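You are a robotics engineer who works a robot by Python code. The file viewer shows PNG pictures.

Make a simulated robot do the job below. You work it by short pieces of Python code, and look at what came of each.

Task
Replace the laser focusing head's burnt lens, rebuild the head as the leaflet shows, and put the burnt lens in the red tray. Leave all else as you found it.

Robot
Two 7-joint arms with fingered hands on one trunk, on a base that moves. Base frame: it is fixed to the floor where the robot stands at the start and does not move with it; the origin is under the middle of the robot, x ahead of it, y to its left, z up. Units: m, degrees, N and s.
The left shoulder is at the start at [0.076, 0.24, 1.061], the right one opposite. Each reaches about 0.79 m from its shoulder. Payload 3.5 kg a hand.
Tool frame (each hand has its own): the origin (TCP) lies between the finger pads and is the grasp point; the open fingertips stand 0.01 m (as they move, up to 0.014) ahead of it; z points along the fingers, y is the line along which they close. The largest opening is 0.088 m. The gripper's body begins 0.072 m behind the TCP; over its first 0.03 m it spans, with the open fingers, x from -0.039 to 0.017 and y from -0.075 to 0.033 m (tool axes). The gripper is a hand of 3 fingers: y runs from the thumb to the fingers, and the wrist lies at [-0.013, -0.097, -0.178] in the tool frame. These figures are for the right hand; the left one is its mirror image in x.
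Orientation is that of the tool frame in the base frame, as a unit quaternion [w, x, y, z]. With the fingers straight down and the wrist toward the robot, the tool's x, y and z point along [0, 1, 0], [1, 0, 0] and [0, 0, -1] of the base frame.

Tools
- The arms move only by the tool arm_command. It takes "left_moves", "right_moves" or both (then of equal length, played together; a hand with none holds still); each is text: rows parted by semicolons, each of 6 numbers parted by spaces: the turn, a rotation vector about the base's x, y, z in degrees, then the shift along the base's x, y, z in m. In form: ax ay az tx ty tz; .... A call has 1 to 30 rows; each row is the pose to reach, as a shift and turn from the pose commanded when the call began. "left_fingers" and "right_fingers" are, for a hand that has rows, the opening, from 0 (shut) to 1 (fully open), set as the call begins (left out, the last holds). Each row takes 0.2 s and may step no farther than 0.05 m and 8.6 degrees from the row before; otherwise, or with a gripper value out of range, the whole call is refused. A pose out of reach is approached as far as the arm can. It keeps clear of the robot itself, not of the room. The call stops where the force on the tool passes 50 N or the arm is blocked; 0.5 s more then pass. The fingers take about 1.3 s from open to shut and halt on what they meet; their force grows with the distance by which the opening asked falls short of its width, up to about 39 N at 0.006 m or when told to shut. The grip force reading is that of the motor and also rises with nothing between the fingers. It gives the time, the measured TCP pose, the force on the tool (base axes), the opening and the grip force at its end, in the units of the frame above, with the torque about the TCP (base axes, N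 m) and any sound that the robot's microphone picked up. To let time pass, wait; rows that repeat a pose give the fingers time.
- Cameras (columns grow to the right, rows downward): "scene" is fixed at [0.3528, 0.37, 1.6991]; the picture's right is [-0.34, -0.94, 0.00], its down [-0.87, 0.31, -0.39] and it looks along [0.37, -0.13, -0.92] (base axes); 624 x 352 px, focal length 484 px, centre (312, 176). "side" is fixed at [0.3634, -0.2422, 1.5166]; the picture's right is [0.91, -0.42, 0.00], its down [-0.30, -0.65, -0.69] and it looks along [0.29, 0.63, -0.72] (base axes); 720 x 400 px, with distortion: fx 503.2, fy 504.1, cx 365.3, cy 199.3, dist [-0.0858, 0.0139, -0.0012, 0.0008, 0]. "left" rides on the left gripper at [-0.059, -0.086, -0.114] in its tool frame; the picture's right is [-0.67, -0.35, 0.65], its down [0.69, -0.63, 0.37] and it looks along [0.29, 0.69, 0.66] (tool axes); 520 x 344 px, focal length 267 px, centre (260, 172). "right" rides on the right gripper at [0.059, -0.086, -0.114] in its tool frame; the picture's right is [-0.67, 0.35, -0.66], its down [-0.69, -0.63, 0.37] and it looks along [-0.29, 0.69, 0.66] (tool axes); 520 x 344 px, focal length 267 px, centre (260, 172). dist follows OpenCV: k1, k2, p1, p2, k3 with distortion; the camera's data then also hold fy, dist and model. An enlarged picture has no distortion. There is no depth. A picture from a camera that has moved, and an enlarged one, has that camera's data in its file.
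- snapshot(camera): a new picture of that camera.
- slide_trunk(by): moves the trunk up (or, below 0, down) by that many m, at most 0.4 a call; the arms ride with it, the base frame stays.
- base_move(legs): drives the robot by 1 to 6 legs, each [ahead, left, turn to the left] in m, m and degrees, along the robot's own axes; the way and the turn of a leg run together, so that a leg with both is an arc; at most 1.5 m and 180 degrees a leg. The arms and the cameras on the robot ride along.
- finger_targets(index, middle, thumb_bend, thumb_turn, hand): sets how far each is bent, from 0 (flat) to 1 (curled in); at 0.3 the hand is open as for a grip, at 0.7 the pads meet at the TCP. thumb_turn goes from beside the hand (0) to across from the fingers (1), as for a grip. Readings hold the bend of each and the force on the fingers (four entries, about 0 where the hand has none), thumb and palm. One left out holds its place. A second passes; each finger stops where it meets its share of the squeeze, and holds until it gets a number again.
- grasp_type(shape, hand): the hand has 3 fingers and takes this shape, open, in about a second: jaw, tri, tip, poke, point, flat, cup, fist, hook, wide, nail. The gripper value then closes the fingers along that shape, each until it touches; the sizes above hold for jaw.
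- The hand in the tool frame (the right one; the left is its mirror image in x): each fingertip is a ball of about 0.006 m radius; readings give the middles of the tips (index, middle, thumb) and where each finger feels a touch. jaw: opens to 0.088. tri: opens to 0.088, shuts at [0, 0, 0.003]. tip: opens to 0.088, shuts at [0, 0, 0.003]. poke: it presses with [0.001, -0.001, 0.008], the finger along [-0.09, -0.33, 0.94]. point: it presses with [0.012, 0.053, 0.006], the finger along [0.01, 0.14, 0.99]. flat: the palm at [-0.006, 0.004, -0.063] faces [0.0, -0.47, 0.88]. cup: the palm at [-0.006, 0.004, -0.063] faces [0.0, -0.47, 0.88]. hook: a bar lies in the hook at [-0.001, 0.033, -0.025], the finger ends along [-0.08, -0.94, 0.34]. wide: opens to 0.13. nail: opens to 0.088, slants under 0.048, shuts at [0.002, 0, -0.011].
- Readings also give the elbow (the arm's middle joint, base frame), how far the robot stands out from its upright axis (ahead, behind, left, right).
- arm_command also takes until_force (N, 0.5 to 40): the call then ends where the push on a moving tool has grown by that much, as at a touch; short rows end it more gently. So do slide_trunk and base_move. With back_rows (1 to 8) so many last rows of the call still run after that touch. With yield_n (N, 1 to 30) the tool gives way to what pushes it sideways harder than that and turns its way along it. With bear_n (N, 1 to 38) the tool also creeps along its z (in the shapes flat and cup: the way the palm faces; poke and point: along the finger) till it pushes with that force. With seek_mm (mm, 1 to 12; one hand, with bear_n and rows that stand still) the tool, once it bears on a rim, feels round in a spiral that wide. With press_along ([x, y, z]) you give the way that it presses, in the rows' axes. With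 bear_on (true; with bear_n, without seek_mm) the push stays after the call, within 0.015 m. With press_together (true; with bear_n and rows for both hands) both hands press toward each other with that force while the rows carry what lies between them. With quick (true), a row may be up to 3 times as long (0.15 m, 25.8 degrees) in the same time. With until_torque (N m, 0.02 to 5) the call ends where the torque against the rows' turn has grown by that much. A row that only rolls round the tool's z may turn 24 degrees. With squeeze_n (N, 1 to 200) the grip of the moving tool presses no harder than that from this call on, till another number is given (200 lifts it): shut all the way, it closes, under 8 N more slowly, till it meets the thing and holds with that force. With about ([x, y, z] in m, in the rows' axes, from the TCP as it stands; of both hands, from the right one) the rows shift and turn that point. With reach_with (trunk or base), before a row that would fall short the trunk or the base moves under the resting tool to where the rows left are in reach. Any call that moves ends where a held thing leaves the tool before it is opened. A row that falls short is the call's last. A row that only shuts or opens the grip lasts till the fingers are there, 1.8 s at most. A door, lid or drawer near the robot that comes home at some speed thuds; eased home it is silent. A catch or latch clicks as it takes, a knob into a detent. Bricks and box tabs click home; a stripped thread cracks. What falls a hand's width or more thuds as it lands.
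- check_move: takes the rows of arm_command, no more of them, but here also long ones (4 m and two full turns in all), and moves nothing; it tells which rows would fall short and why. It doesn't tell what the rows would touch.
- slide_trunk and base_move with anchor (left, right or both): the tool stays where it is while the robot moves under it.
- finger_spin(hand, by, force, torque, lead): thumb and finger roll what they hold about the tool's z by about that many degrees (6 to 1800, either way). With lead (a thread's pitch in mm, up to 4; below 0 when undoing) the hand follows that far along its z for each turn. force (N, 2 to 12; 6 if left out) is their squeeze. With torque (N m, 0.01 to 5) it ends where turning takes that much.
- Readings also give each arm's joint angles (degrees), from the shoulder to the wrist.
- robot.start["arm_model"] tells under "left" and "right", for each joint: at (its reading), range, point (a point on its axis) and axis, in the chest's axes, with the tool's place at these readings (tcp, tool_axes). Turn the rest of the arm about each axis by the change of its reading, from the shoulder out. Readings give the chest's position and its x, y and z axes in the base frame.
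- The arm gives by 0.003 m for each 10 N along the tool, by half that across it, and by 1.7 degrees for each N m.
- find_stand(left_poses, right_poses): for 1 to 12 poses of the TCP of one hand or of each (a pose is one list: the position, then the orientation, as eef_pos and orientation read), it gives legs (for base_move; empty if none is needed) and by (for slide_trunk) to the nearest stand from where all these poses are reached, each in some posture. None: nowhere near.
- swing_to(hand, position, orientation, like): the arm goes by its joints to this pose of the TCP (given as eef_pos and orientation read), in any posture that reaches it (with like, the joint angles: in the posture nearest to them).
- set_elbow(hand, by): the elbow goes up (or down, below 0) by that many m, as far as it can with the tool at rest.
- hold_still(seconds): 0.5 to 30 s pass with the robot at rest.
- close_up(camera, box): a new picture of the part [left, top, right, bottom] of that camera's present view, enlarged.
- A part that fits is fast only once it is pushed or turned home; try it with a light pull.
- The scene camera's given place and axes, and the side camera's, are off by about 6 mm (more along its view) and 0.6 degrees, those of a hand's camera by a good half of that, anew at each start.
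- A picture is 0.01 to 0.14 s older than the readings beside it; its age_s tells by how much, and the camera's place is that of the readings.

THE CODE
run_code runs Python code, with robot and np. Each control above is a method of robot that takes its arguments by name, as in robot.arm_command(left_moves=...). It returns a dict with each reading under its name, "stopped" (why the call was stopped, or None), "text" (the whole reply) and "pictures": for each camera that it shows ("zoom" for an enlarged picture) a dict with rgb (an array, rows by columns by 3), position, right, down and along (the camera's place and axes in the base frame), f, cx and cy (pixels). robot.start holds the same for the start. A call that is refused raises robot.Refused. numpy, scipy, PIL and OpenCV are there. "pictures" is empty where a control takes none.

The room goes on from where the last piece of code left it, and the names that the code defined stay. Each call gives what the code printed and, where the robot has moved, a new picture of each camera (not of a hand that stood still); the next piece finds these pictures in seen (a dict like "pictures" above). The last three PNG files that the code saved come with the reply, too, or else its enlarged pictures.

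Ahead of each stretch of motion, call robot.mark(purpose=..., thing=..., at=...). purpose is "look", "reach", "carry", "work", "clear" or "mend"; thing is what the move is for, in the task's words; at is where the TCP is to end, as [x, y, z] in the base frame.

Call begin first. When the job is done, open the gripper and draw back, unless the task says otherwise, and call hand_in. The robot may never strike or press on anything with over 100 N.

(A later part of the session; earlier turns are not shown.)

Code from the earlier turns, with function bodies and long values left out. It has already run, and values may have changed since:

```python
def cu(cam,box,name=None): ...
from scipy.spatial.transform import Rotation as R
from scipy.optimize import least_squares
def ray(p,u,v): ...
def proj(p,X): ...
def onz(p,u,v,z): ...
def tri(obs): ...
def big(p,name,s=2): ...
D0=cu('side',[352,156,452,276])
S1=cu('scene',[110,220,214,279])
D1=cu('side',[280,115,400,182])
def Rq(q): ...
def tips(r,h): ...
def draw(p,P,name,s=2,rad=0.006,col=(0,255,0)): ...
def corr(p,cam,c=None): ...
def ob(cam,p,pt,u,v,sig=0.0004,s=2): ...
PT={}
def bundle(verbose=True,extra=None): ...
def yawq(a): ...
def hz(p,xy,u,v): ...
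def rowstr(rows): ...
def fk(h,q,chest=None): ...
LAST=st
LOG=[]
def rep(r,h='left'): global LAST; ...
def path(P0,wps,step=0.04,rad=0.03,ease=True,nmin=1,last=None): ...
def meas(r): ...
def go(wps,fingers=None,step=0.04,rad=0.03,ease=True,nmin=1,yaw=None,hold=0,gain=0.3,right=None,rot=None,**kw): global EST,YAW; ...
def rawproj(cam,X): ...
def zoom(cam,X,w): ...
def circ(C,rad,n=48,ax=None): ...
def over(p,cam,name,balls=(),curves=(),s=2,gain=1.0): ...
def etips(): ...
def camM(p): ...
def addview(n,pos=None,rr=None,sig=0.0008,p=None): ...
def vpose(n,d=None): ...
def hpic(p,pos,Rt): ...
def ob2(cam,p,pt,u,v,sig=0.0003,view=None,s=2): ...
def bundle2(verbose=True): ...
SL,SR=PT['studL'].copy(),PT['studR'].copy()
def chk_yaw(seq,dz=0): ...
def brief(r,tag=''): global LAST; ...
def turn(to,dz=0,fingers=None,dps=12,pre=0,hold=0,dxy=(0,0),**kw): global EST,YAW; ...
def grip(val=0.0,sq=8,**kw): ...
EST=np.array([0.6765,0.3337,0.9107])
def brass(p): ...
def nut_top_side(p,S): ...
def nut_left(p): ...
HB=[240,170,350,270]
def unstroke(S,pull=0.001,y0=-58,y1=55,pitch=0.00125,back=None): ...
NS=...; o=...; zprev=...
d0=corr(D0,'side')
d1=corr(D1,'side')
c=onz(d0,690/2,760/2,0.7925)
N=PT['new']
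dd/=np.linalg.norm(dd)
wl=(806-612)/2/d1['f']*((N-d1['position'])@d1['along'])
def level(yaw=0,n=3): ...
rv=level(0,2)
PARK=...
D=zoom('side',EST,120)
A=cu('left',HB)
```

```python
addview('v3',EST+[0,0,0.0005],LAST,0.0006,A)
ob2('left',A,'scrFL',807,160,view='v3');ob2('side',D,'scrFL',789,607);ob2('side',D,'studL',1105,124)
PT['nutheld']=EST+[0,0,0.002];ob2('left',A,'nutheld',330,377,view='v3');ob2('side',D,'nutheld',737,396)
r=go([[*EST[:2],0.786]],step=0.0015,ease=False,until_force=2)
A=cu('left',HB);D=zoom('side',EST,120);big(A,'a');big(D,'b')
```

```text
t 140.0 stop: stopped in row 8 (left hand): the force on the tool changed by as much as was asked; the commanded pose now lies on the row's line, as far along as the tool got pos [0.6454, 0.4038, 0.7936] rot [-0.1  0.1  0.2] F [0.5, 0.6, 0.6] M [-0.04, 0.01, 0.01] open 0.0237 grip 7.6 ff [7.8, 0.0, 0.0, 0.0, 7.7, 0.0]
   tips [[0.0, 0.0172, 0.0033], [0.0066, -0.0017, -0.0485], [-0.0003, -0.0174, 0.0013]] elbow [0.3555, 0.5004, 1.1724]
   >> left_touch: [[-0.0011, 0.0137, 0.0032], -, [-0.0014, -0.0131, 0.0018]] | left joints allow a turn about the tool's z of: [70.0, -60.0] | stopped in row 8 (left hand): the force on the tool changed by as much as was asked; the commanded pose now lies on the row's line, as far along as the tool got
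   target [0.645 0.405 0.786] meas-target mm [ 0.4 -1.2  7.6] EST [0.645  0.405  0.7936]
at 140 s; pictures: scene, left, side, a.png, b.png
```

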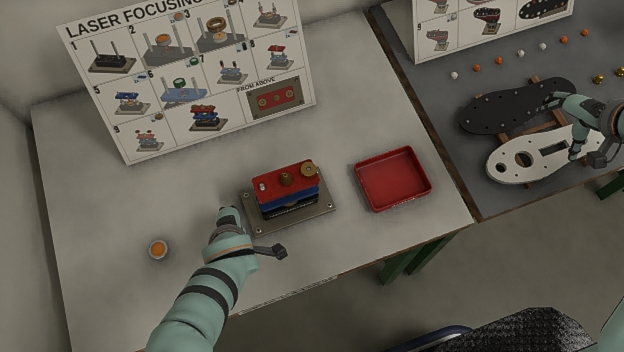

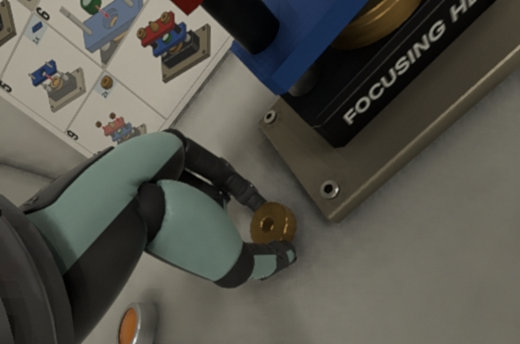

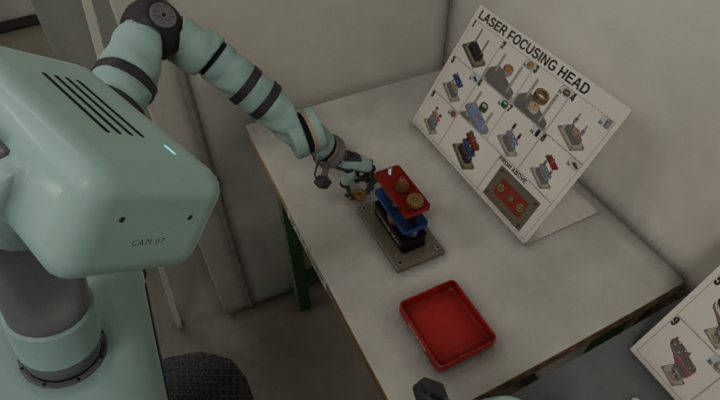

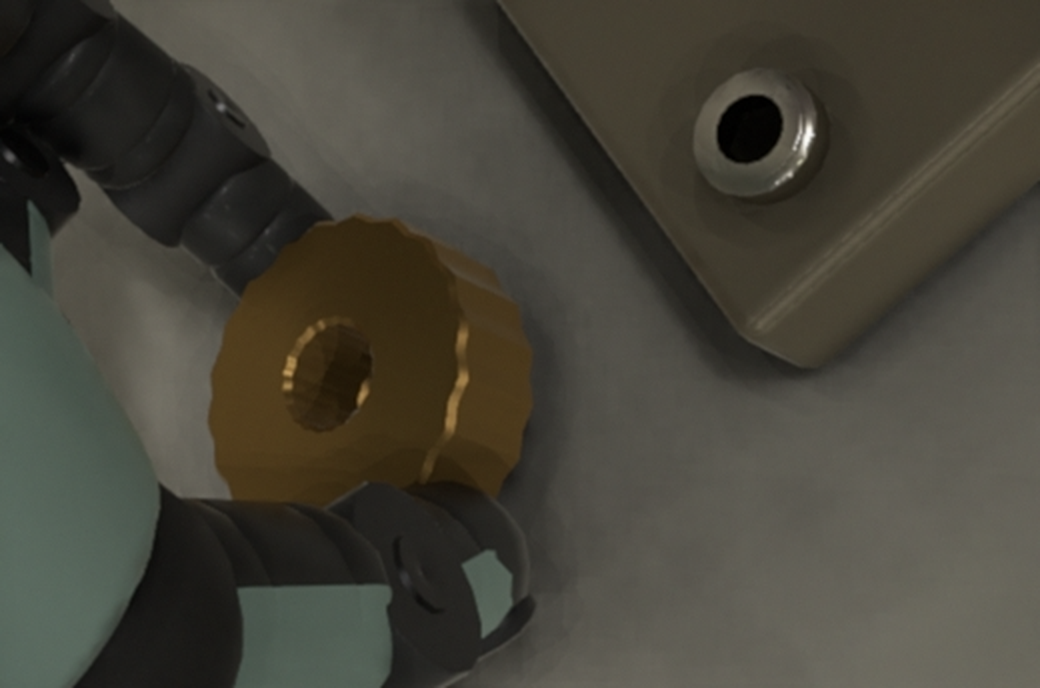

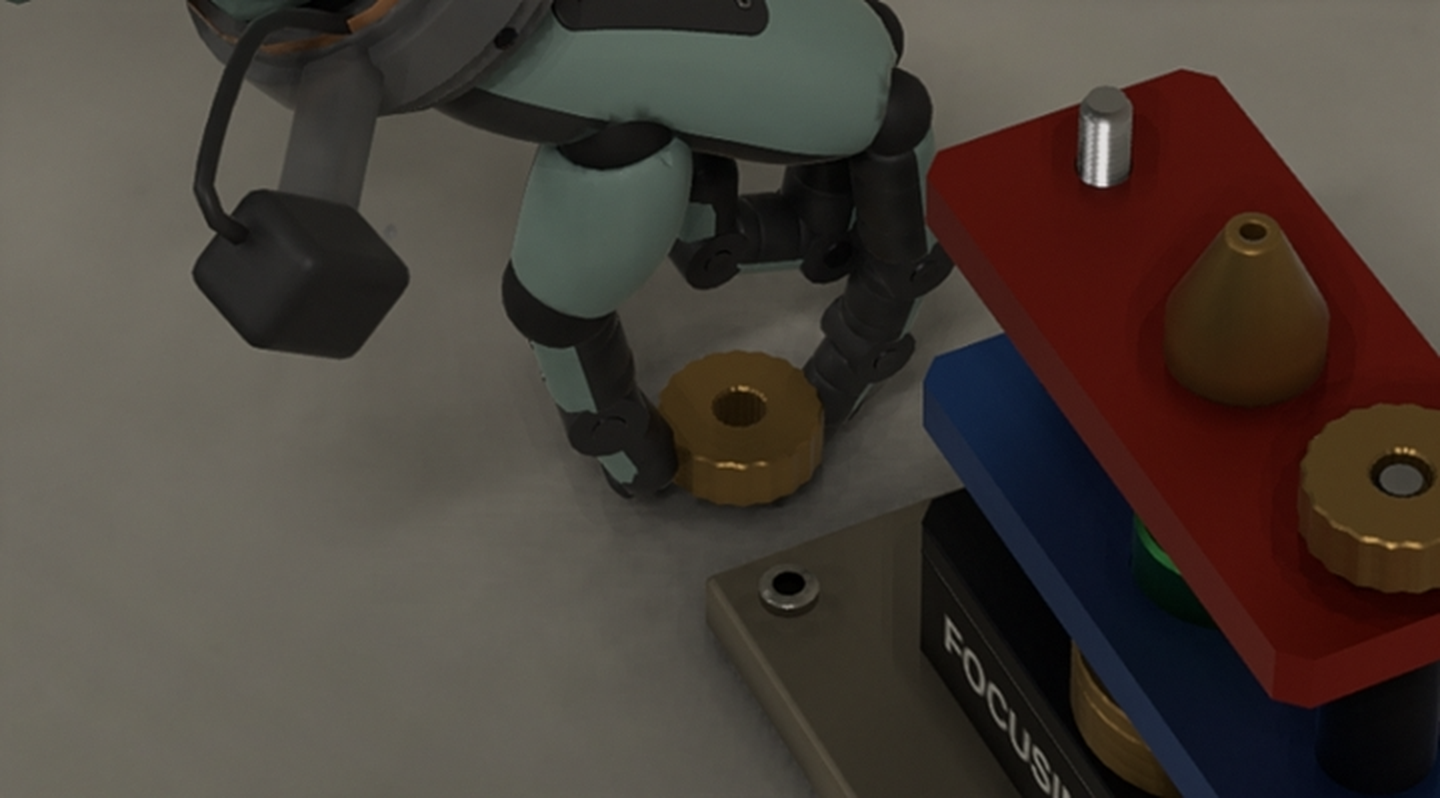

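```python
PK={'nutL':EST.copy()}
addview('v4',EST,LAST,0.0007,A);ob2('left',A,'scrFL',749,129,view='v4')
PT['nutLtable']=EST+[0,0,0.002];ob2('left',A,'nutLtable',327,374,view='v4');ob2('side',D,'nutLtable',740,406)
bundle2();SL,SR=PT['studL'].copy(),PT['studR'].copy()
robot.mark(purpose='clear',thing='left thumb nut',at=[*EST[:2],0.85])
r=grip(0.46,8)
DnutL=zoom('side',EST,120);AnutL=cu('left',HB)
up=[0,0,0,0,0,0.15];d=np.array([SR[0],SR[1],0.945])-EST;d2=np.array([SR[0],SR[1],0.910])-EST
rows=[up,[0,0,-58,*d],[0,0,-58,*d2]]+[[0,0,y,*d2] for y in range(-40,81,10)]+[[0,0,y,*d2] for y in range(60,-91,-10)]
print(robot.check_move(left_moves=rowstr(rows[:30]))['text'])
big(AnutL,'a');big(DnutL,'b')
```

```text
cost 27.71296389947113 189
[('left', 'v0', 'new', array([ 0.4, -0.8])), ('left', 'v0', ('tip', 2), array([-0. , -1.4])), ('scene', 'v0', ('tip', 0), array([ 1.5, -1. ])), ('scene', None, 'rtip', array([ 1.1, -0.7])), ('left', 'v2', ('tip', 2), array([-0.9,  1.1]))]
scene [ 4.8201  1.1913 -5.8396] [ 0.1159  0.4761 -0.4593]
side [-1.8331  4.5746 -7.0229] [-0.164   0.0177  0.4204]
left [ 0.8411 -3.7623 -2.6281] [-0.0423 -0.0188  0.2825]
right [ 1.3259 -1.1579 -2.2268] [-0.1069 -0.0724 -0.0673]
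v0 [0.3871 0.4063 1.0125] [-0.8786 -0.332  -0.2597] [ 0.001   0.0333 -0.0178]
v1 [0.5113 0.4361 1.0123] [ 0.2801 -0.1919  0.1602] [ 0.0428 -0.0358 -0.003 ]
v2 [0.6766 0.3343 0.9463] [ 0.166  -0.0143  0.1214] [0.0018 0.0192 0.0068]
v3 [0.6454 0.4052 0.8009] [0.3918 0.1768 0.2761] [-0.0035 -0.0001  0.0052]
v4 [0.6449 0.4046 0.7934] [-0.0782 -0.3996 -0.1828] [0.0002 0.     0.0012]
new [0.6648 0.5561 0.7938] [1.0361 1.1197 1.5119]
nozzle [0.6768 0.2897 0.9218] [0.6373 0.4986 0.7457]
nutLtable [0.6465 0.4045 0.7936] [1.0169 1.1296 1.5816]
nutheld [0.6461 0.4046 0.8017] [1.006  1.1106 1.5481]
scrBL [0.715  0.3647 0.794 ] [0.8371 0.6124 0.94  ]
scrBR [0.7167 0.2156 0.7941] [0.8311 0.5573 0.9365]
scrFL [0.6364 0.3633 0.794 ] [0.6344 0.544  0.924 ]
scrFR [0.6392 0.215  0.794 ] [0.66   0.5058 0.926 ]
studL [0.6762 0.3341 0.911 ] [0.6426 0.5307 0.7386]
studR [0.678 0.246 0.911] [0.6747 0.4891 0.7485]
grip t 142.0  pos [0.6452, 0.4072, 0.7915] rot [0.1 0.2 0.3] F [1.0, -0.6, -0.6] M [0.02, -0.02, 0.02] op 0.0395 g 0.1 ff [0.1, 0.0, 0.0] left_mean force: [-0.2, 0.02, 0.21]
left hand would fall short: row 11, 12, 13, 14, 15, 16, 17, 18, 19, 20, 21 (row 11: joint 1, 2 at its end (1 is at the shoulder); short by 0.002 m and 10.0 degrees; another posture of the arm reaches the last pose; with reach_with the robot looks for a place from which the rows are in reach)
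left fingertips at the last pose, as now bent (base frame): [[0.687, 0.222, 0.906], [0.683, 0.252, 0.949], [0.668, 0.271, 0.906]]
at 142 s; pictures: scene, left, side, a.png, b.png
```

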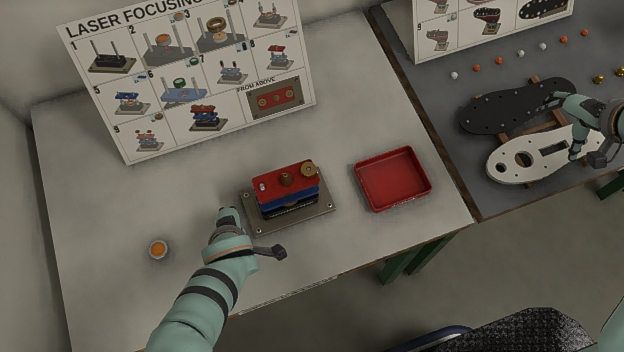

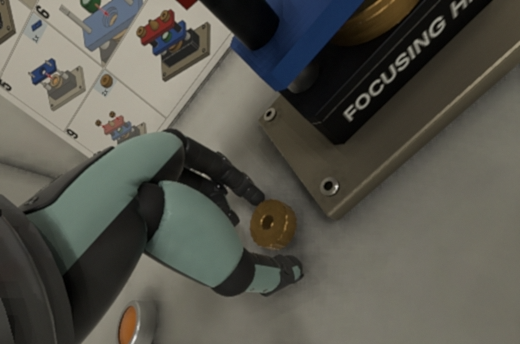

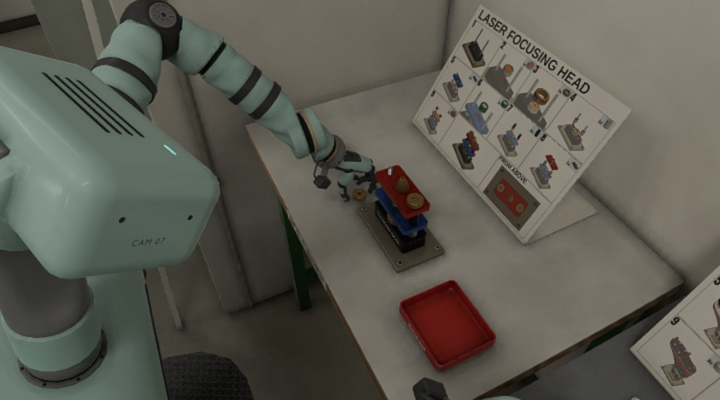

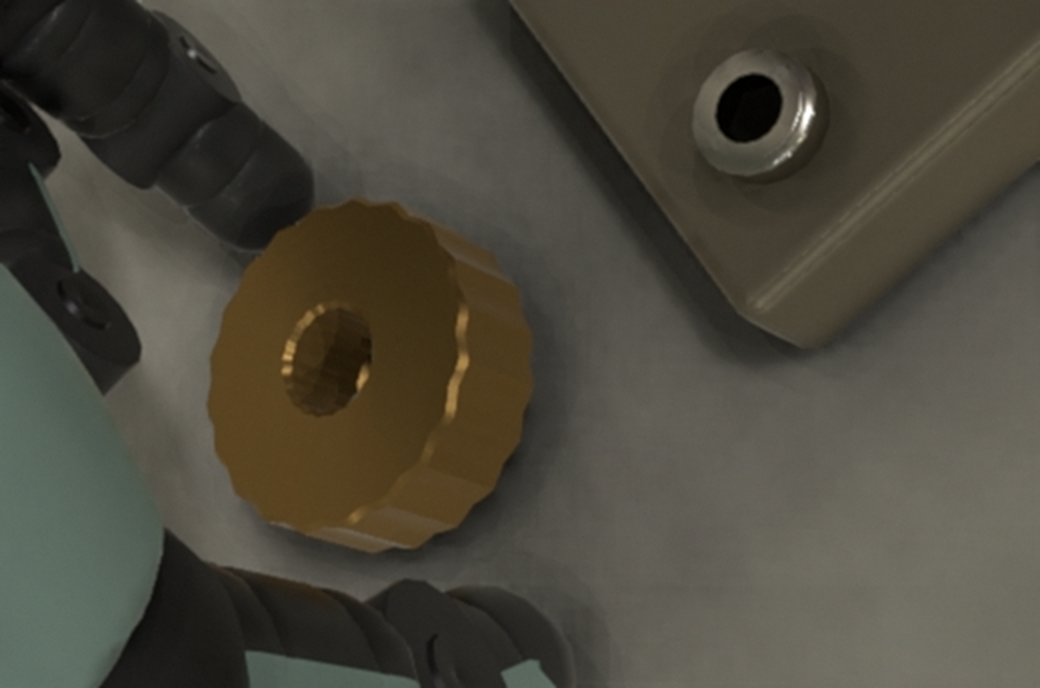

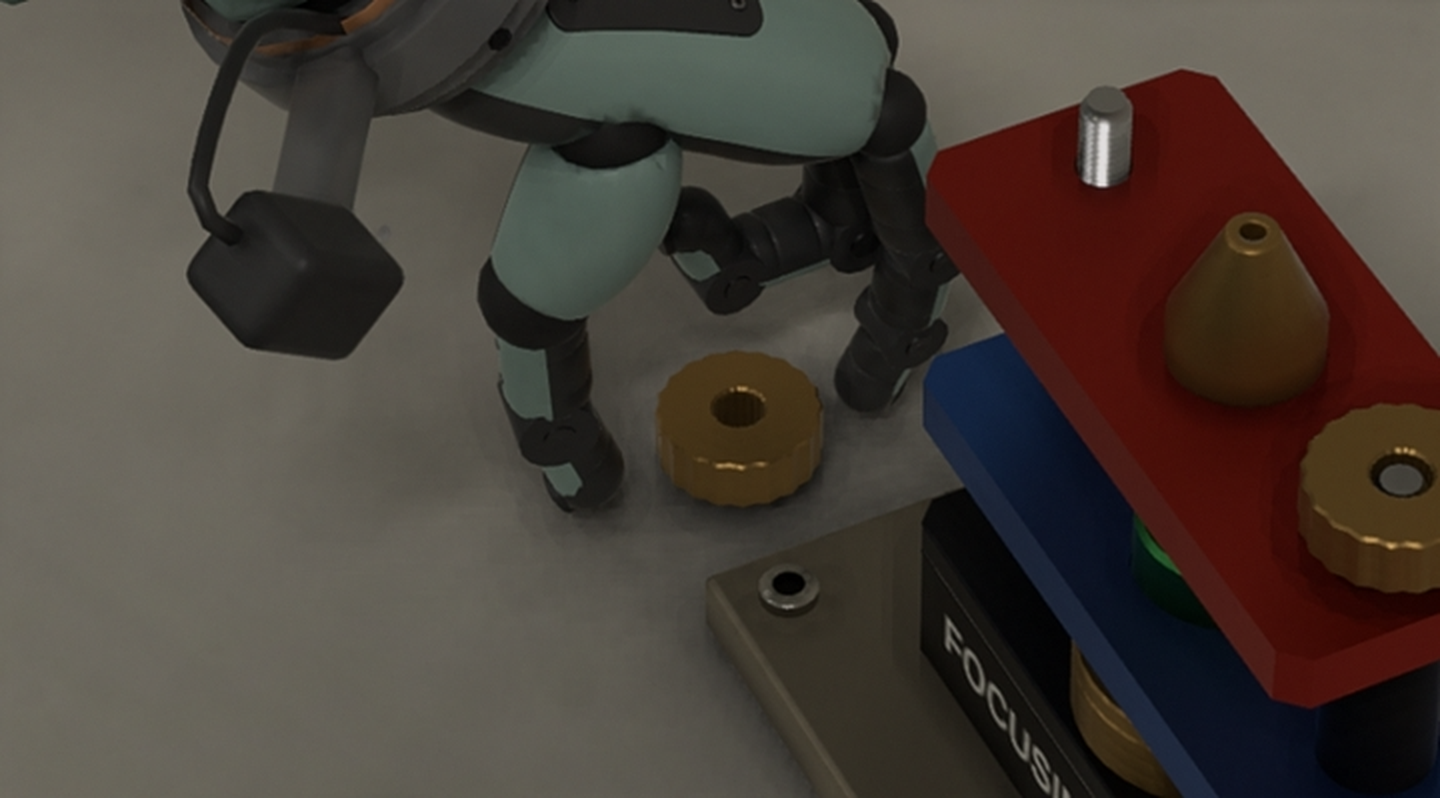

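```python
rows=[up,[0,0,-60,*d],[0,0,-60,*d2]]+[[0,0,y,*d2] for y in (-40,-20,0,10,16,18,20,22,24,26,28)]
print(robot.check_move(left_moves=rowstr(rows))['text'].split('\n')[0])
robot.mark(purpose='reach',thing='right thumb nut',at=[SR[0],SR[1],0.91])
def go2(wps,rv,u0=0.0,u1=1.0,fingers=None,step=0.04,rad=0.03,nmin=1,gain=0.1,**kw):
    # like go, but the turn happens between the shares u0 and u1 of the way
    global EST
    rv=np.array(rv,float)
    while True:
        P,u=path(EST,wps,step,rad,True,nmin);k=np.clip((u-u0)/(u1-u0),0,1)
        if np.diff(np.r_[0,k]).max()*np.linalg.norm(rv)<8.4: break
        nmin=len(P)+1
    if fingers is not None: kw['left_fingers']=float(fingers)
    r=rep(robot.arm_command(left_moves=rowstr([[*(rv*kk),*(p-EST)] for p,kk in zip(P,k)]),**kw))
    m=meas(r);T=P[-1];EST=m if (r['stopped'] or np.linalg.norm(m-T)>0.004) else T+gain*(m-T)
    print('   target',T,'meas-target mm',np.round((m-T)*1000,1),'EST',EST);return r
r=go2([[*EST[:2],0.96],[SR[0],SR[1],0.96],[SR[0],SR[1],0.935]],level(-60,3),u0=0.2,u1=0.95,rad=[0.04,0.02],fingers=0.48);YAW=-60
def hview(box,name,balls=(),curves=(),gain=1.0,pos=None):
    p=cu('left',box);Rt=Rq(LAST['left_orientation'])
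    return over(hpic(p,EST if pos is None else pos,Rt),'left',name,balls,curves,gain=gain),p
T=etips();B=[(T[0],0.006),(T[2],0.006),(SL,0.003),(SR,0.003),(PT['nozzle'],0.002)]
CV=[circ([*SR[:2],z],0.0143) for z in (0.9123,0.9025)]
q,A=hview([230,150,400,290],'a',B,CV);D=zoom('side',SR+[0,0,0.01],120);over(D,'side','b',B,CV)
```

```text
left hand would fall short: row 12, 13, 14 (row 12: joint 1, 2 at its end (1 is at the shoulder); short by 0.002 m and 3.0 degrees; another posture of the arm reaches the last pose; with reach_with the robot looks for a place from which the rows are in reach)
t 145.1 stop: None pos [0.678, 0.2459, 0.9321] rot [  0.    0.3 -60.1] F [-0.3, -0.1, 0.5] M [0.01, -0.02, -0.02] open 0.0415 grip 0.2 ff [0.1, 0.0, 0.1, 0.0, 0.1, 0.2]
   tips [[-0.0009, 0.0269, 0.0033], [0.0064, -0.0038, -0.0402], [-0.0005, -0.0268, 0.0033]] elbow [0.3885, 0.456, 1.1963]
   >> left joints allow a turn about the tool's z of: [10.0, -30.0]
   target [0.678 0.246 0.935] meas-target mm [ 0.  -0.1 -2.9] EST [0.678  0.246  0.9347]
at 145 s; pictures: scene, left, side, a.png, b.png
```

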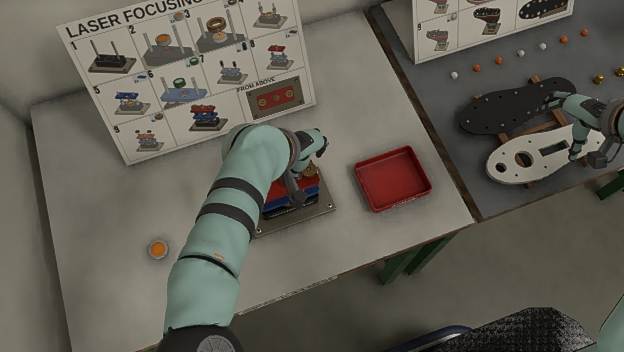

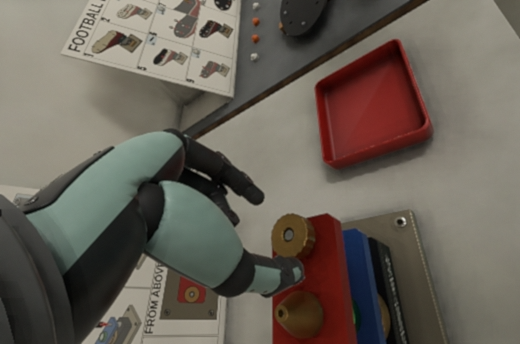

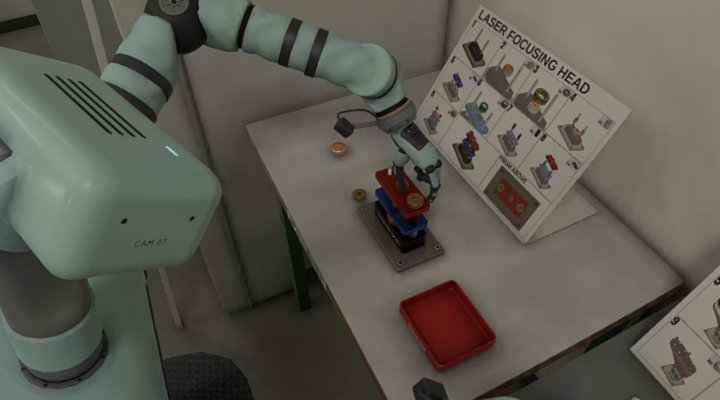

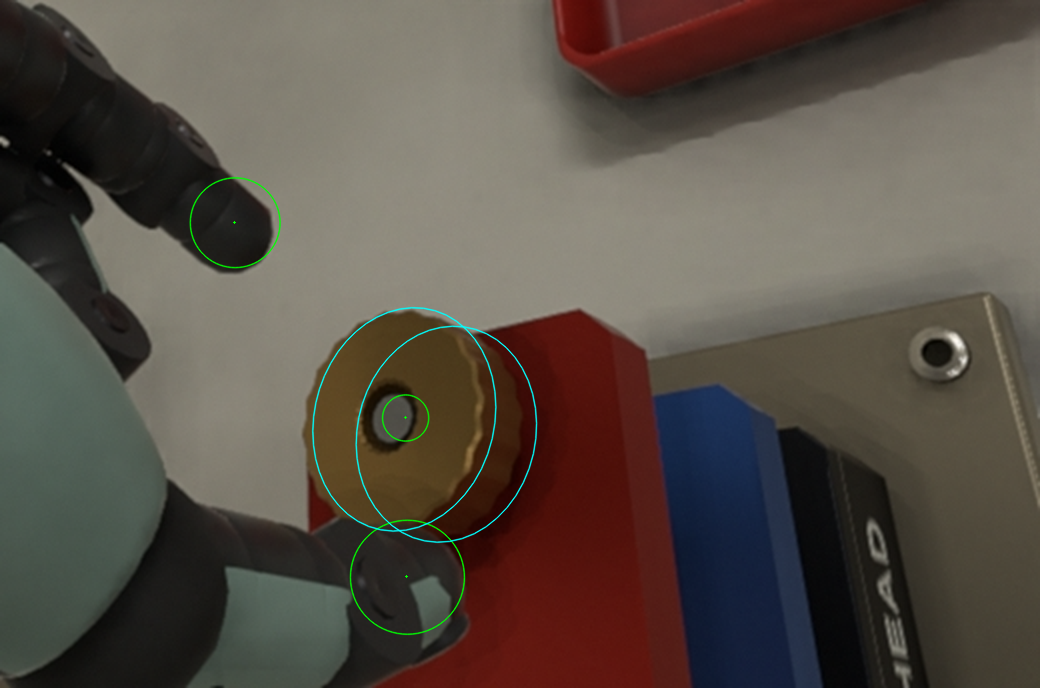

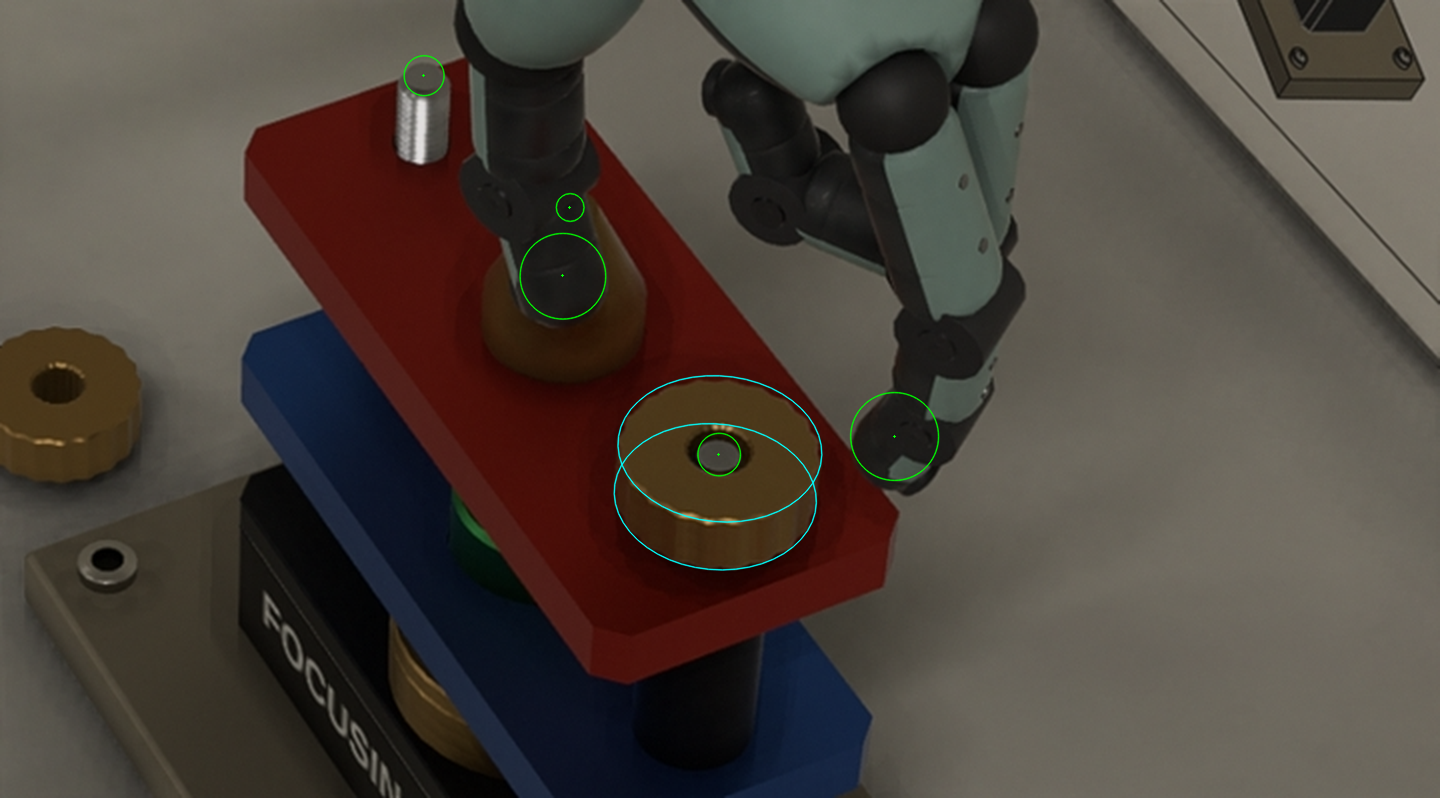

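```python
def locate(hobs=(),sobs=(),sig=0.001,s=2,yawfree=False):
    # hobs: (pic, X, u, v) in the hand camera; sobs: (pic, tool point, u, v) in the side camera
    R0_=Rq(LAST['left_orientation'])
    def f(x):
        pos=EST+x[:3];Rt=R.from_rotvec(x[3:])*R0_;r=[]
        for p,X,u,v in hobs:
            q=corr(hpic(p,pos,Rt),'left');r+=list((proj(q,X)-np.array([u,v])/s)/q['f']*((X-q['position'])@q['along'])/0.0003)
        for p,t,u,v in sobs:
            q=corr(p,'side');X=pos+Rt.apply(t);r+=list((proj(q,X)-np.array([u,v])/s)/q['f']*((X-q['position'])@q['along'])/0.0007)
        return np.r_[r,x[:3]/sig,x[3:]/0.0015]
    o=least_squares(f,np.zeros(6),x_scale=0.001);print('locate: shift mm',o.x[:3]*1000,'deg',np.degrees(o.x[3:]),'res',np.round(o.fun[:-6],1));return EST+o.x[:3]
tp=np.array(LAST['left_fingertips'])
EST=locate([(A,SR,392,418),(A,PT['scrFR'],936,352)],[(D,tp[2],564,282),(D,tp[0],896,444)])
r=go([[SR[0]+0.0002,SR[1],0.9102]],step=0.012,gain=0.0,fingers=0.41)
robot.mark(purpose='work',thing='right thumb nut',at=[SR[0],SR[1],0.915])
D=zoom('side',SR,120);zR0=nut_top_side(D,SR);print('nut top',zR0)
r=grip(0,12);A=cu('left',HB)
r=turn(21,dz=0.001+0.00028,dps=10);Bp=cu('left',HB);print(nut_left(A),nut_left(Bp))
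big(D,'a');big(A,'b');big(Bp,'c')
```

```text
locate: shift mm [-1.0212 -0.2422 -1.1362] deg [-0.0115  0.0575 -0.0071] res [ 0.9  0.6  0.8 -0.5 -1.4  0.7 -1.5  0.4]
t 146.2 stop: None pos [0.679, 0.2449, 0.9093] rot [ -0.1   0.3 -60. ] F [0.7, -0.4, 0.1] M [0.01, -0.01, 0.01] open 0.0365 grip 0.1 ff [0.1, 0.0, 0.1, 0.0, 0.1, 0.0]
   tips [[-0.0001, 0.0242, 0.0031], [0.007, -0.0029, -0.039], [-0.0007, -0.0251, 0.0012]] elbow [0.3973, 0.4572, 1.1882]
   >> left joints allow a turn about the tool's z of: [10.0, -20.0]
   target [0.6782 0.246  0.9102] meas-target mm [ 0.8 -1.1 -0.9] EST [0.6782 0.246  0.9102]
nut top 0.9115873038198179
grip t 147.7  pos [0.6794, 0.2452, 0.9092] rot [ -0.1   0.3 -60. ] F [0.6, 0.3, -0.3] M [-0.01, 0.02, -0.03] op 0.0256 g 6.7 ff [4.4, 0.0, 4.7] left_mean force: [0.12, 0.48, 0.03] | left_touch: [[-0.001, 0.0128, 0.0025], -, [-0.0014, -0.0151, 0.0012]]
turn t 150.2  pos [0.6782, 0.2476, 0.9104] rot [-0.4 -0.1 20. ] F [-1.9, 3.9, -3.7] M [0.02, -0.01, -0.05] op 0.0218 g 11.6 ff [10.2, 0.1, 11.6] left_touch: [[-0.0006, 0.0133, 0.0026], -, [0.0, -0.014, 0.0024]]
104.46821446994589 109.96894042216408
at 150 s; pictures: scene, left, side, a.png, b.png, c.png
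```

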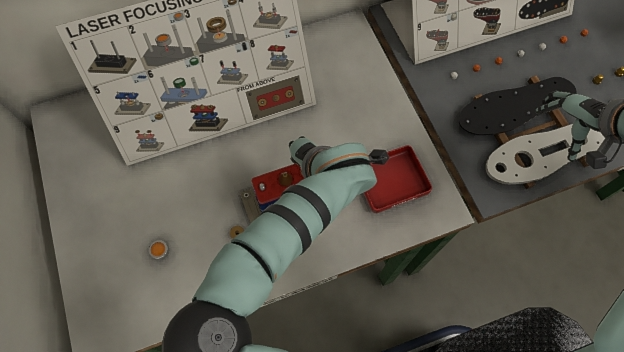

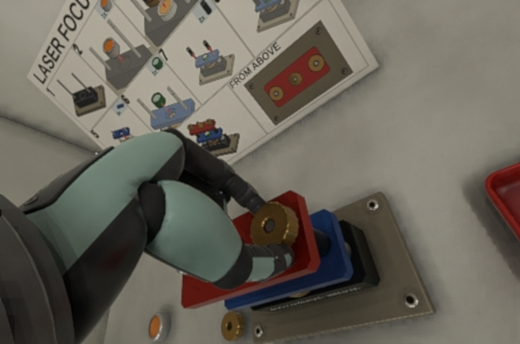

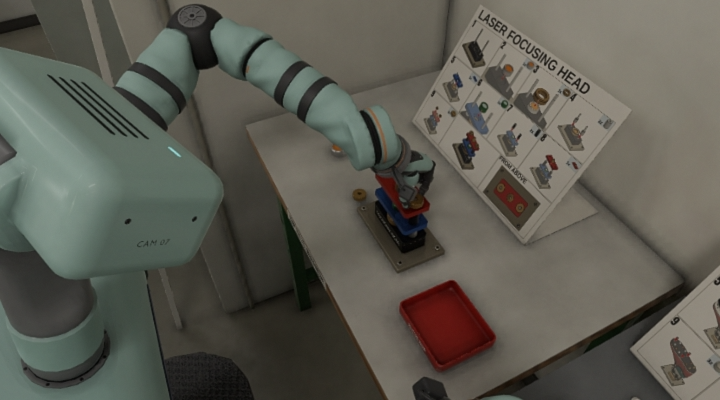

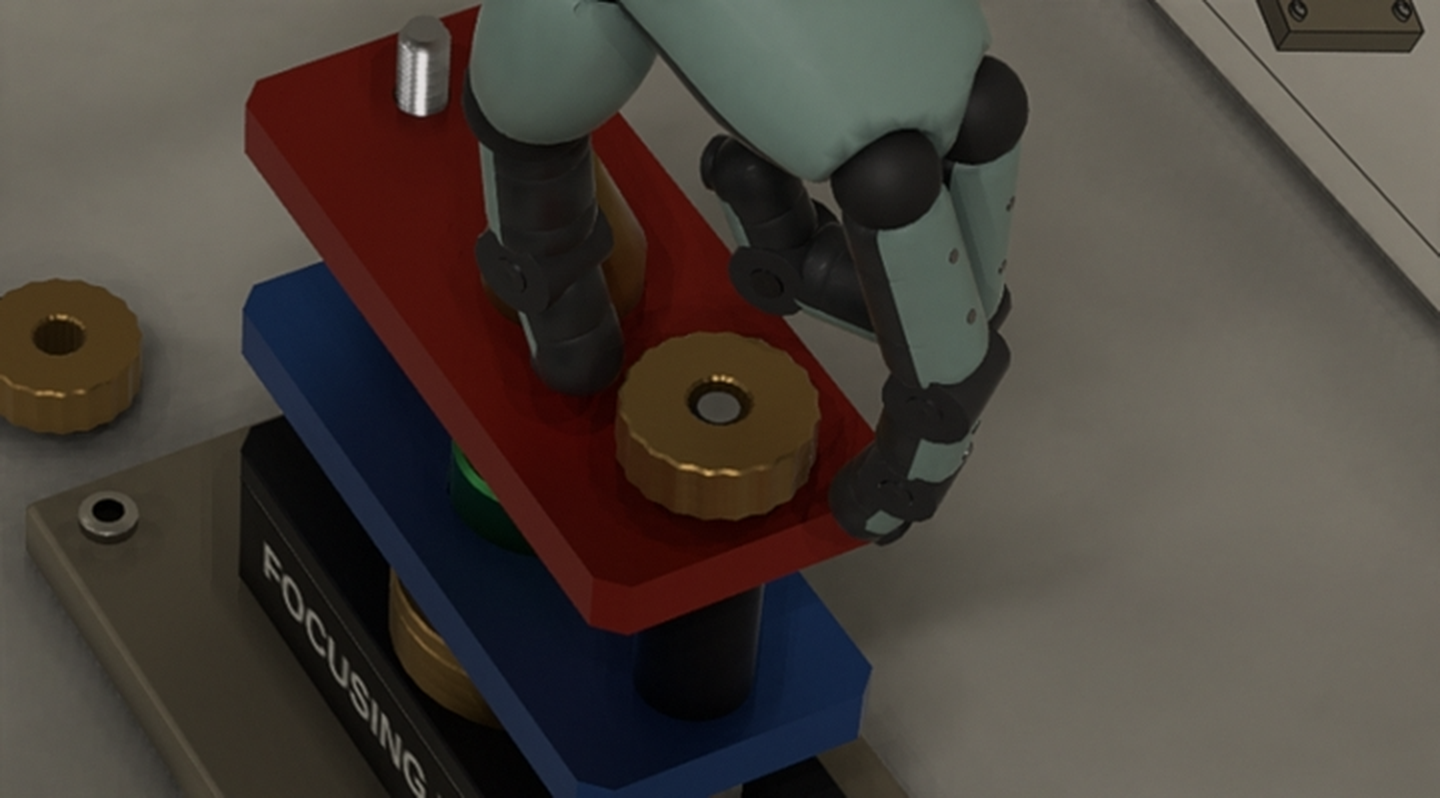

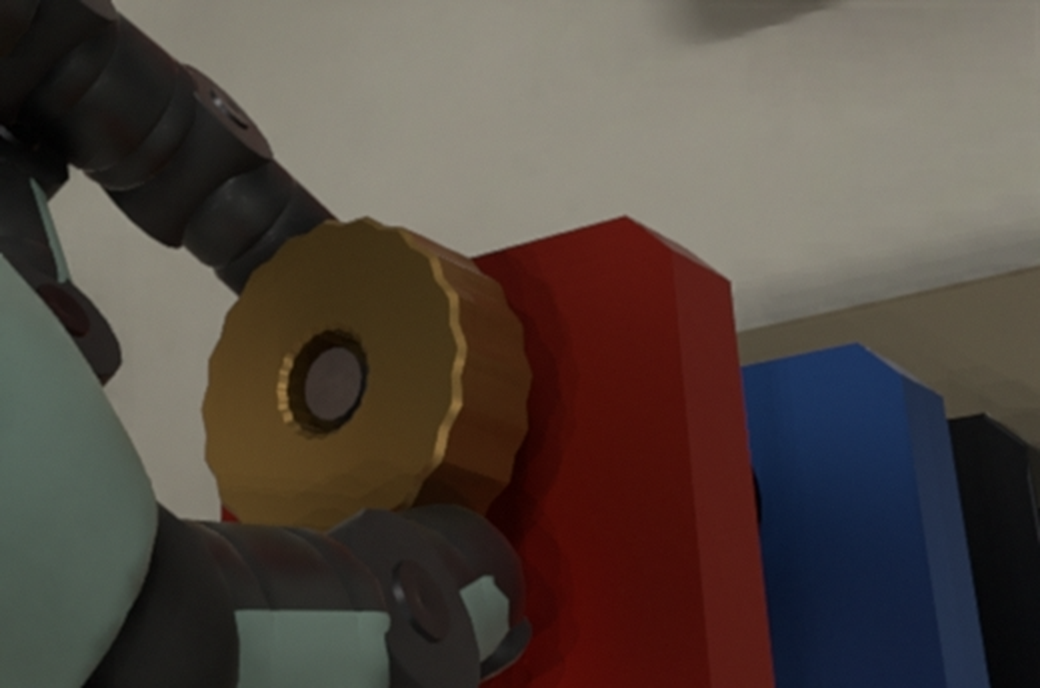

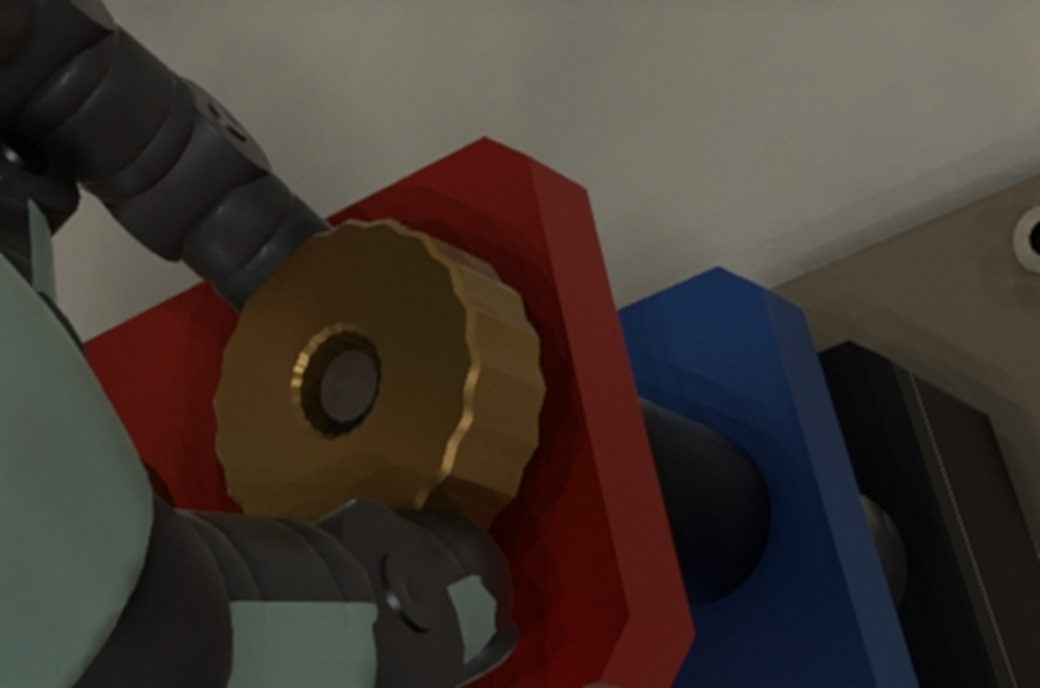

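```python
r=turn(-62,dz=-0.001,dxy=(-0.0002,0.0003),fingers=0.41,dps=16,pre=1)
z=nut_top_side(zoom('side',SR,120),SR);print('rise mm',(z-zR0)*1000)
if z-zR0>0.00012:
    r=grip(0,8);r=turn(18,dz=0.00028,dps=12)
    for i in range(9):
        o=unstroke(SR,pull=0.0,y0=-62,y1=18)
        print('rise mm',round((o[3]-zR0)*1000,2))
        if o[3]-z<0.0001 or LAST['stopped']: break
        z=o[3]
    big(o[0],'a');big(o[2],'b')
```

```text
turn t 153.7  pos [0.6766, 0.248, 0.913] rot [ -0.4   0.1 -63.3] F [-0.1, 0.4, -0.7] M [0.03, 0.03, 0.02] op 0.0359 g 0.1 ff [0.1, 0.0, 0.0] 
rise mm 0.26521082434938226
grip t 155.2  pos [0.6771, 0.2475, 0.9129] rot [ -0.3   0.1 -63.2] F [2.1, -0.6, -0.2] M [-0.02, 0.0, 0.0] op 0.0223 g 7.8 ff [8.5, 0.0, 6.4] left_mean force: [0.59, -0.61, 0.13] | left_touch: [[-0.001, 0.015, 0.0027], -, [0.0003, -0.0121, 0.0021]]
turn t 157.3  pos [0.6781, 0.2475, 0.9118] rot [-0.2  0.  17.2] F [-1.0, -1.7, -0.5] M [-0.03, 0.02, 0.0] op 0.0219 g 8.3 ff [7.1, 0.0, 8.0] left_touch: [[0.0004, 0.0123, 0.0031], -, [0.0005, -0.0136, 0.0032]]
turn t 160.0  pos [0.6775, 0.2473, 0.9113] rot [  0.    0.2 -62.9] F [-0.6, -0.3, 0.2] M [0.02, 0.01, -0.01] op 0.0352 g 0.0 ff [0.1, 0.1, 0.1] 
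grip t 161.5  pos [0.6781, 0.2468, 0.9116] rot [  0.    0.2 -62.8] F [0.5, -0.6, 0.2] M [-0.03, -0.01, -0.01] op 0.0238 g 7.8 ff [7.0, 0.0, 6.2] left_mean force: [0.0, -0.21, 0.16] | left_touch: [[0.0004, 0.0151, 0.0035], -, [-0.0014, -0.0121, 0.0027]]
turn t 163.7  pos [0.6769, 0.2468, 0.9121] rot [-0.2 -0.1 16.8] F [-2.7, 0.7, -0.1] M [0.0, -0.01, -0.05] op 0.0225 g 8.1 ff [5.9, 0.0, 8.1] left_touch: [[-0.0001, 0.0129, 0.0029], -, [-0.0006, -0.014, 0.0022]]
  == nut top 0.9121 TCP z 0.911 slip px 5.2 left 103.8
rise mm 0.51
turn t 166.4  pos [0.6782, 0.2463, 0.912] rot [ -0.4  -0.1 -63.2] F [0.0, -0.4, 0.3] M [-0.01, 0.03, -0.02] op 0.0349 g 0.0 ff [0.0, 0.0, 0.1] 
grip t 167.9  pos [0.6785, 0.2463, 0.9117] rot [ -0.6  -0.1 -62.9] F [2.8, 0.0, -0.8] M [-0.02, 0.0, 0.05] op 0.0225 g 7.5 ff [7.9, 0.0, 6.1] left_mean force: [1.06, -0.24, 0.01] | left_touch: [[-0.0008, 0.0156, 0.0036], -, [-0.0009, -0.0125, 0.0022]]
turn t 170.0  pos [0.6766, 0.2465, 0.9126] rot [-0.2  0.1 16.8] F [-1.8, -0.6, 1.6] M [-0.01, 0.01, -0.05] op 0.0222 g 3.9 ff [6.6, 0.0, 7.7] left_touch: [[-0.0003, 0.0136, 0.0037], -, [0.0005, -0.0143, 0.0025]]
  == nut top 0.9124 TCP z 0.9113 slip px 0.9 left 108.0
rise mm 0.81
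turn t 172.7  pos [0.6782, 0.2467, 0.9114] rot [ -0.4  -0.1 -62.8] F [0.6, -0.3, 0.6] M [-0.01, -0.03, -0.01] op 0.0356 g 0.0 ff [0.2, 0.0, 0.0] 
grip t 174.2  pos [0.6787, 0.247, 0.9116] rot [ -0.3  -0.2 -62.8] F [0.5, -1.3, 0.4] M [-0.02, -0.01, -0.01] op 0.0247 g 7.6 ff [7.8, 0.1, 6.8] left_mean force: [0.46, -0.35, -0.07] | left_touch: [[0.0001, 0.015, 0.0029], -, [-0.0014, -0.0114, 0.0013]]
turn t 176.4  pos [0.6783, 0.2464, 0.9116] rot [-0.2 -0.1 16.8] F [-0.9, -1.3, 0.9] M [-0.01, -0.03, -0.05] op 0.0221 g 8.0 ff [7.1, 0.1, 8.2] left_touch: [[0.0005, 0.0142, 0.003], -, [0.0003, -0.014, 0.0018]]
  == nut top 0.9126 TCP z 0.9116 slip px 0.7 left 106.8
rise mm 1.06
turn t 179.1  pos [0.6775, 0.248, 0.9126] rot [ -0.1  -0.1 -63. ] F [-0.7, -0.5, 0.3] M [-0.01, 0.02, -0.01] op 0.0355 g 0.1 ff [0.1, 0.0, 0.0] 
grip t 180.6  pos [0.6784, 0.2466, 0.9128] rot [ -0.3  -0.1 -62.9] F [1.8, -1.2, 0.6] M [0.0, -0.01, 0.01] op 0.0224 g 6.4 ff [5.0, 0.0, 3.1] left_mean force: [0.8, -0.62, 0.23] | left_touch: [[0.0002, 0.0147, 0.0041], -, [-0.0007, -0.0126, 0.0018]]
turn t 182.7  pos [0.6781, 0.2473, 0.913] rot [-0.5 -0.2 16.8] F [-0.6, 1.8, 0.2] M [0.04, 0.01, -0.03] op 0.0196 g 7.7 ff [7.5, 0.0, 7.5] left_touch: [[-0.0001, 0.0127, 0.004], -, [-0.0009, -0.0146, 0.0019]]
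  == nut top 0.9129 TCP z 0.9119 slip px 7.3 left 107.5
rise mm 1.33
turn t 185.8  pos [0.6775, 0.2462, 0.9134] rot [ -0.5   0.2 -63.2] F [0.5, -0.6, 0.7] M [0.01, -0.01, -0.02] op 0.0342 g 0.2 ff [0.0, 0.0, 0.0] 
grip t 187.3  pos [0.6784, 0.2459, 0.9133] rot [ -0.5   0.2 -63. ] F [2.0, -2.9, -0.4] M [-0.04, -0.05, 0.0] op 0.0203 g 7.9 ff [9.9, 0.0, 6.8] left_mean force: [0.85, -1.53, -0.24] | left_touch: [[0.0004, 0.0134, 0.0049], -, [0.0002, -0.0135, 0.0018]]
turn t 189.4  pos [0.679, 0.2486, 0.9129] rot [-0.2 -0.1 17. ] F [3.3, 0.5, 2.4] M [0.01, -0.07, -0.05] op 0.0197 g 7.9 ff [10.1, 0.0, 7.2] left_touch: [[-0.0001, 0.013, 0.0034], -, [0.0003, -0.0135, 0.0017]]
  == nut top 0.9132 TCP z 0.9121 slip px 2.1 left 107.4
rise mm 1.6
turn t 192.1  pos [0.677, 0.2462, 0.9129] rot [  0.    0.  -62.8] F [-0.6, 0.3, 0.2] M [0.0, -0.02, 0.01] op 0.0373 g 0.0 ff [0.1, 0.1, 0.1] 
grip t 193.4  pos [0.6777, 0.2467, 0.9128] rot [  0.1   0.1 -62.7] F [0.5, -0.4, 0.8] M [0.0, -0.01, -0.01] op 0.0272 g 5.8 ff [3.4, 0.0, 3.2] left_mean force: [-0.11, 0.0, -0.03] | left_touch: [[0.0004, 0.0151, 0.0033], -, [-0.0006, -0.0122, 0.002]]
turn t 195.5  pos [0.6767, 0.2464, 0.9132] rot [-0.2 -0.2 17. ] F [-1.9, 1.8, -0.7] M [0.0, -0.02, -0.07] op 0.0209 g 5.6 ff [6.6, 0.0, 8.1] left_touch: [[-0.0006, 0.0143, 0.0031], -, [-0.0005, -0.0146, 0.0035]]
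  == nut top 0.9134 TCP z 0.9124 slip px 9.8 left 100.3
rise mm 1.84
turn t 198.2  pos [0.6779, 0.2469, 0.9132] rot [ -0.3   0.2 -63.3] F [-0.5, 0.4, -0.2] M [0.0, 0.03, 0.01] op 0.0357 g 0.1 ff [0.0, 0.1, 0.0] 
grip t 199.3  pos [0.6781, 0.2459, 0.9125] rot [ -0.3   0.3 -63.1] F [0.1, -0.4, 0.2] M [-0.03, 0.03, 0.04] op 0.0233 g 8.4 ff [6.2, 0.0, 5.7] left_mean force: [0.26, -0.12, -0.05] | left_touch: [[0.0005, 0.0139, 0.0034], -, [0.0001, -0.0128, 0.002]]
turn t 201.4  pos [0.678, 0.2471, 0.9152] rot [-0.1 -0.1 16.8] F [-1.3, 1.1, -2.4] M [0.02, 0.07, -0.03] op 0.0197 g 8.2 ff [6.0, 0.0, 7.7] left_touch: [[0.0, 0.0136, 0.0032], -, [-0.0009, -0.0144, 0.0034]]
  == nut top 0.9137 TCP z 0.9127 slip px 5.9 left 105.5
rise mm 2.08
turn t 204.4  pos [0.678, 0.2473, 0.9154] rot [ -0.3   0.3 -63.1] F [0.2, 0.6, -0.5] M [0.0, -0.02, 0.04] op 0.0345 g 0.1 ff [0.0, 0.0, 0.0] 
grip t 205.7  pos [0.6784, 0.2464, 0.9135] rot [ -0.1   0.3 -62.9] F [1.0, -0.2, -0.7] M [-0.01, 0.01, -0.02] op 0.0235 g 7.6 ff [7.7, 0.1, 7.0] left_mean force: [0.0, -0.16, 0.18] | left_touch: [[0.0009, 0.015, 0.003], -, [0.0001, -0.0129, 0.0018]]
turn t 207.8  pos [0.6765, 0.2477, 0.9139] rot [-0.4 -0.1 17. ] F [-1.3, 2.2, 0.2] M [0.01, 0.01, 0.0] op 0.0224 g 7.7 ff [6.9, 0.0, 8.2] left_touch: [[-0.0009, 0.0137, 0.003], -, [0.0, -0.014, 0.0019]]
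  == nut top 0.9139 TCP z 0.913 slip px 6.9 left 107.7
rise mm 2.36
turn t 210.7  pos [0.6775, 0.2468, 0.9143] rot [ -0.1  -0.1 -63.2] F [0.6, -0.2, -0.7] M [0.0, -0.01, 0.0] op 0.035 g 0.0 ff [0.0, 0.0, 0.0] 
grip t 212.2  pos [0.6776, 0.2464, 0.9139] rot [ -0.1  -0.1 -63. ] F [1.7, -2.0, 0.7] M [0.0, -0.04, 0.01] op 0.0215 g 7.7 ff [9.0, 0.1, 6.8] left_mean force: [0.33, -0.89, 0.11] | left_touch: [[-0.0002, 0.0147, 0.0037], -, [-0.0004, -0.0134, 0.0023]]
turn t 214.3  pos [0.6784, 0.2461, 0.9148] rot [ 0.  0. 17.] F [0.3, -1.7, -0.1] M [0.01, -0.04, -0.01] op 0.0211 g 7.9 ff [7.5, 0.1, 7.9] left_touch: [[-0.0001, 0.0125, 0.0035], -, [-0.0002, -0.0144, 0.0027]]
  == nut top 0.9142 TCP z 0.9133 slip px 6.3 left 102.8
rise mm 2.59
at 214 s; pictures: scene, left, side, a.png, b.png
```

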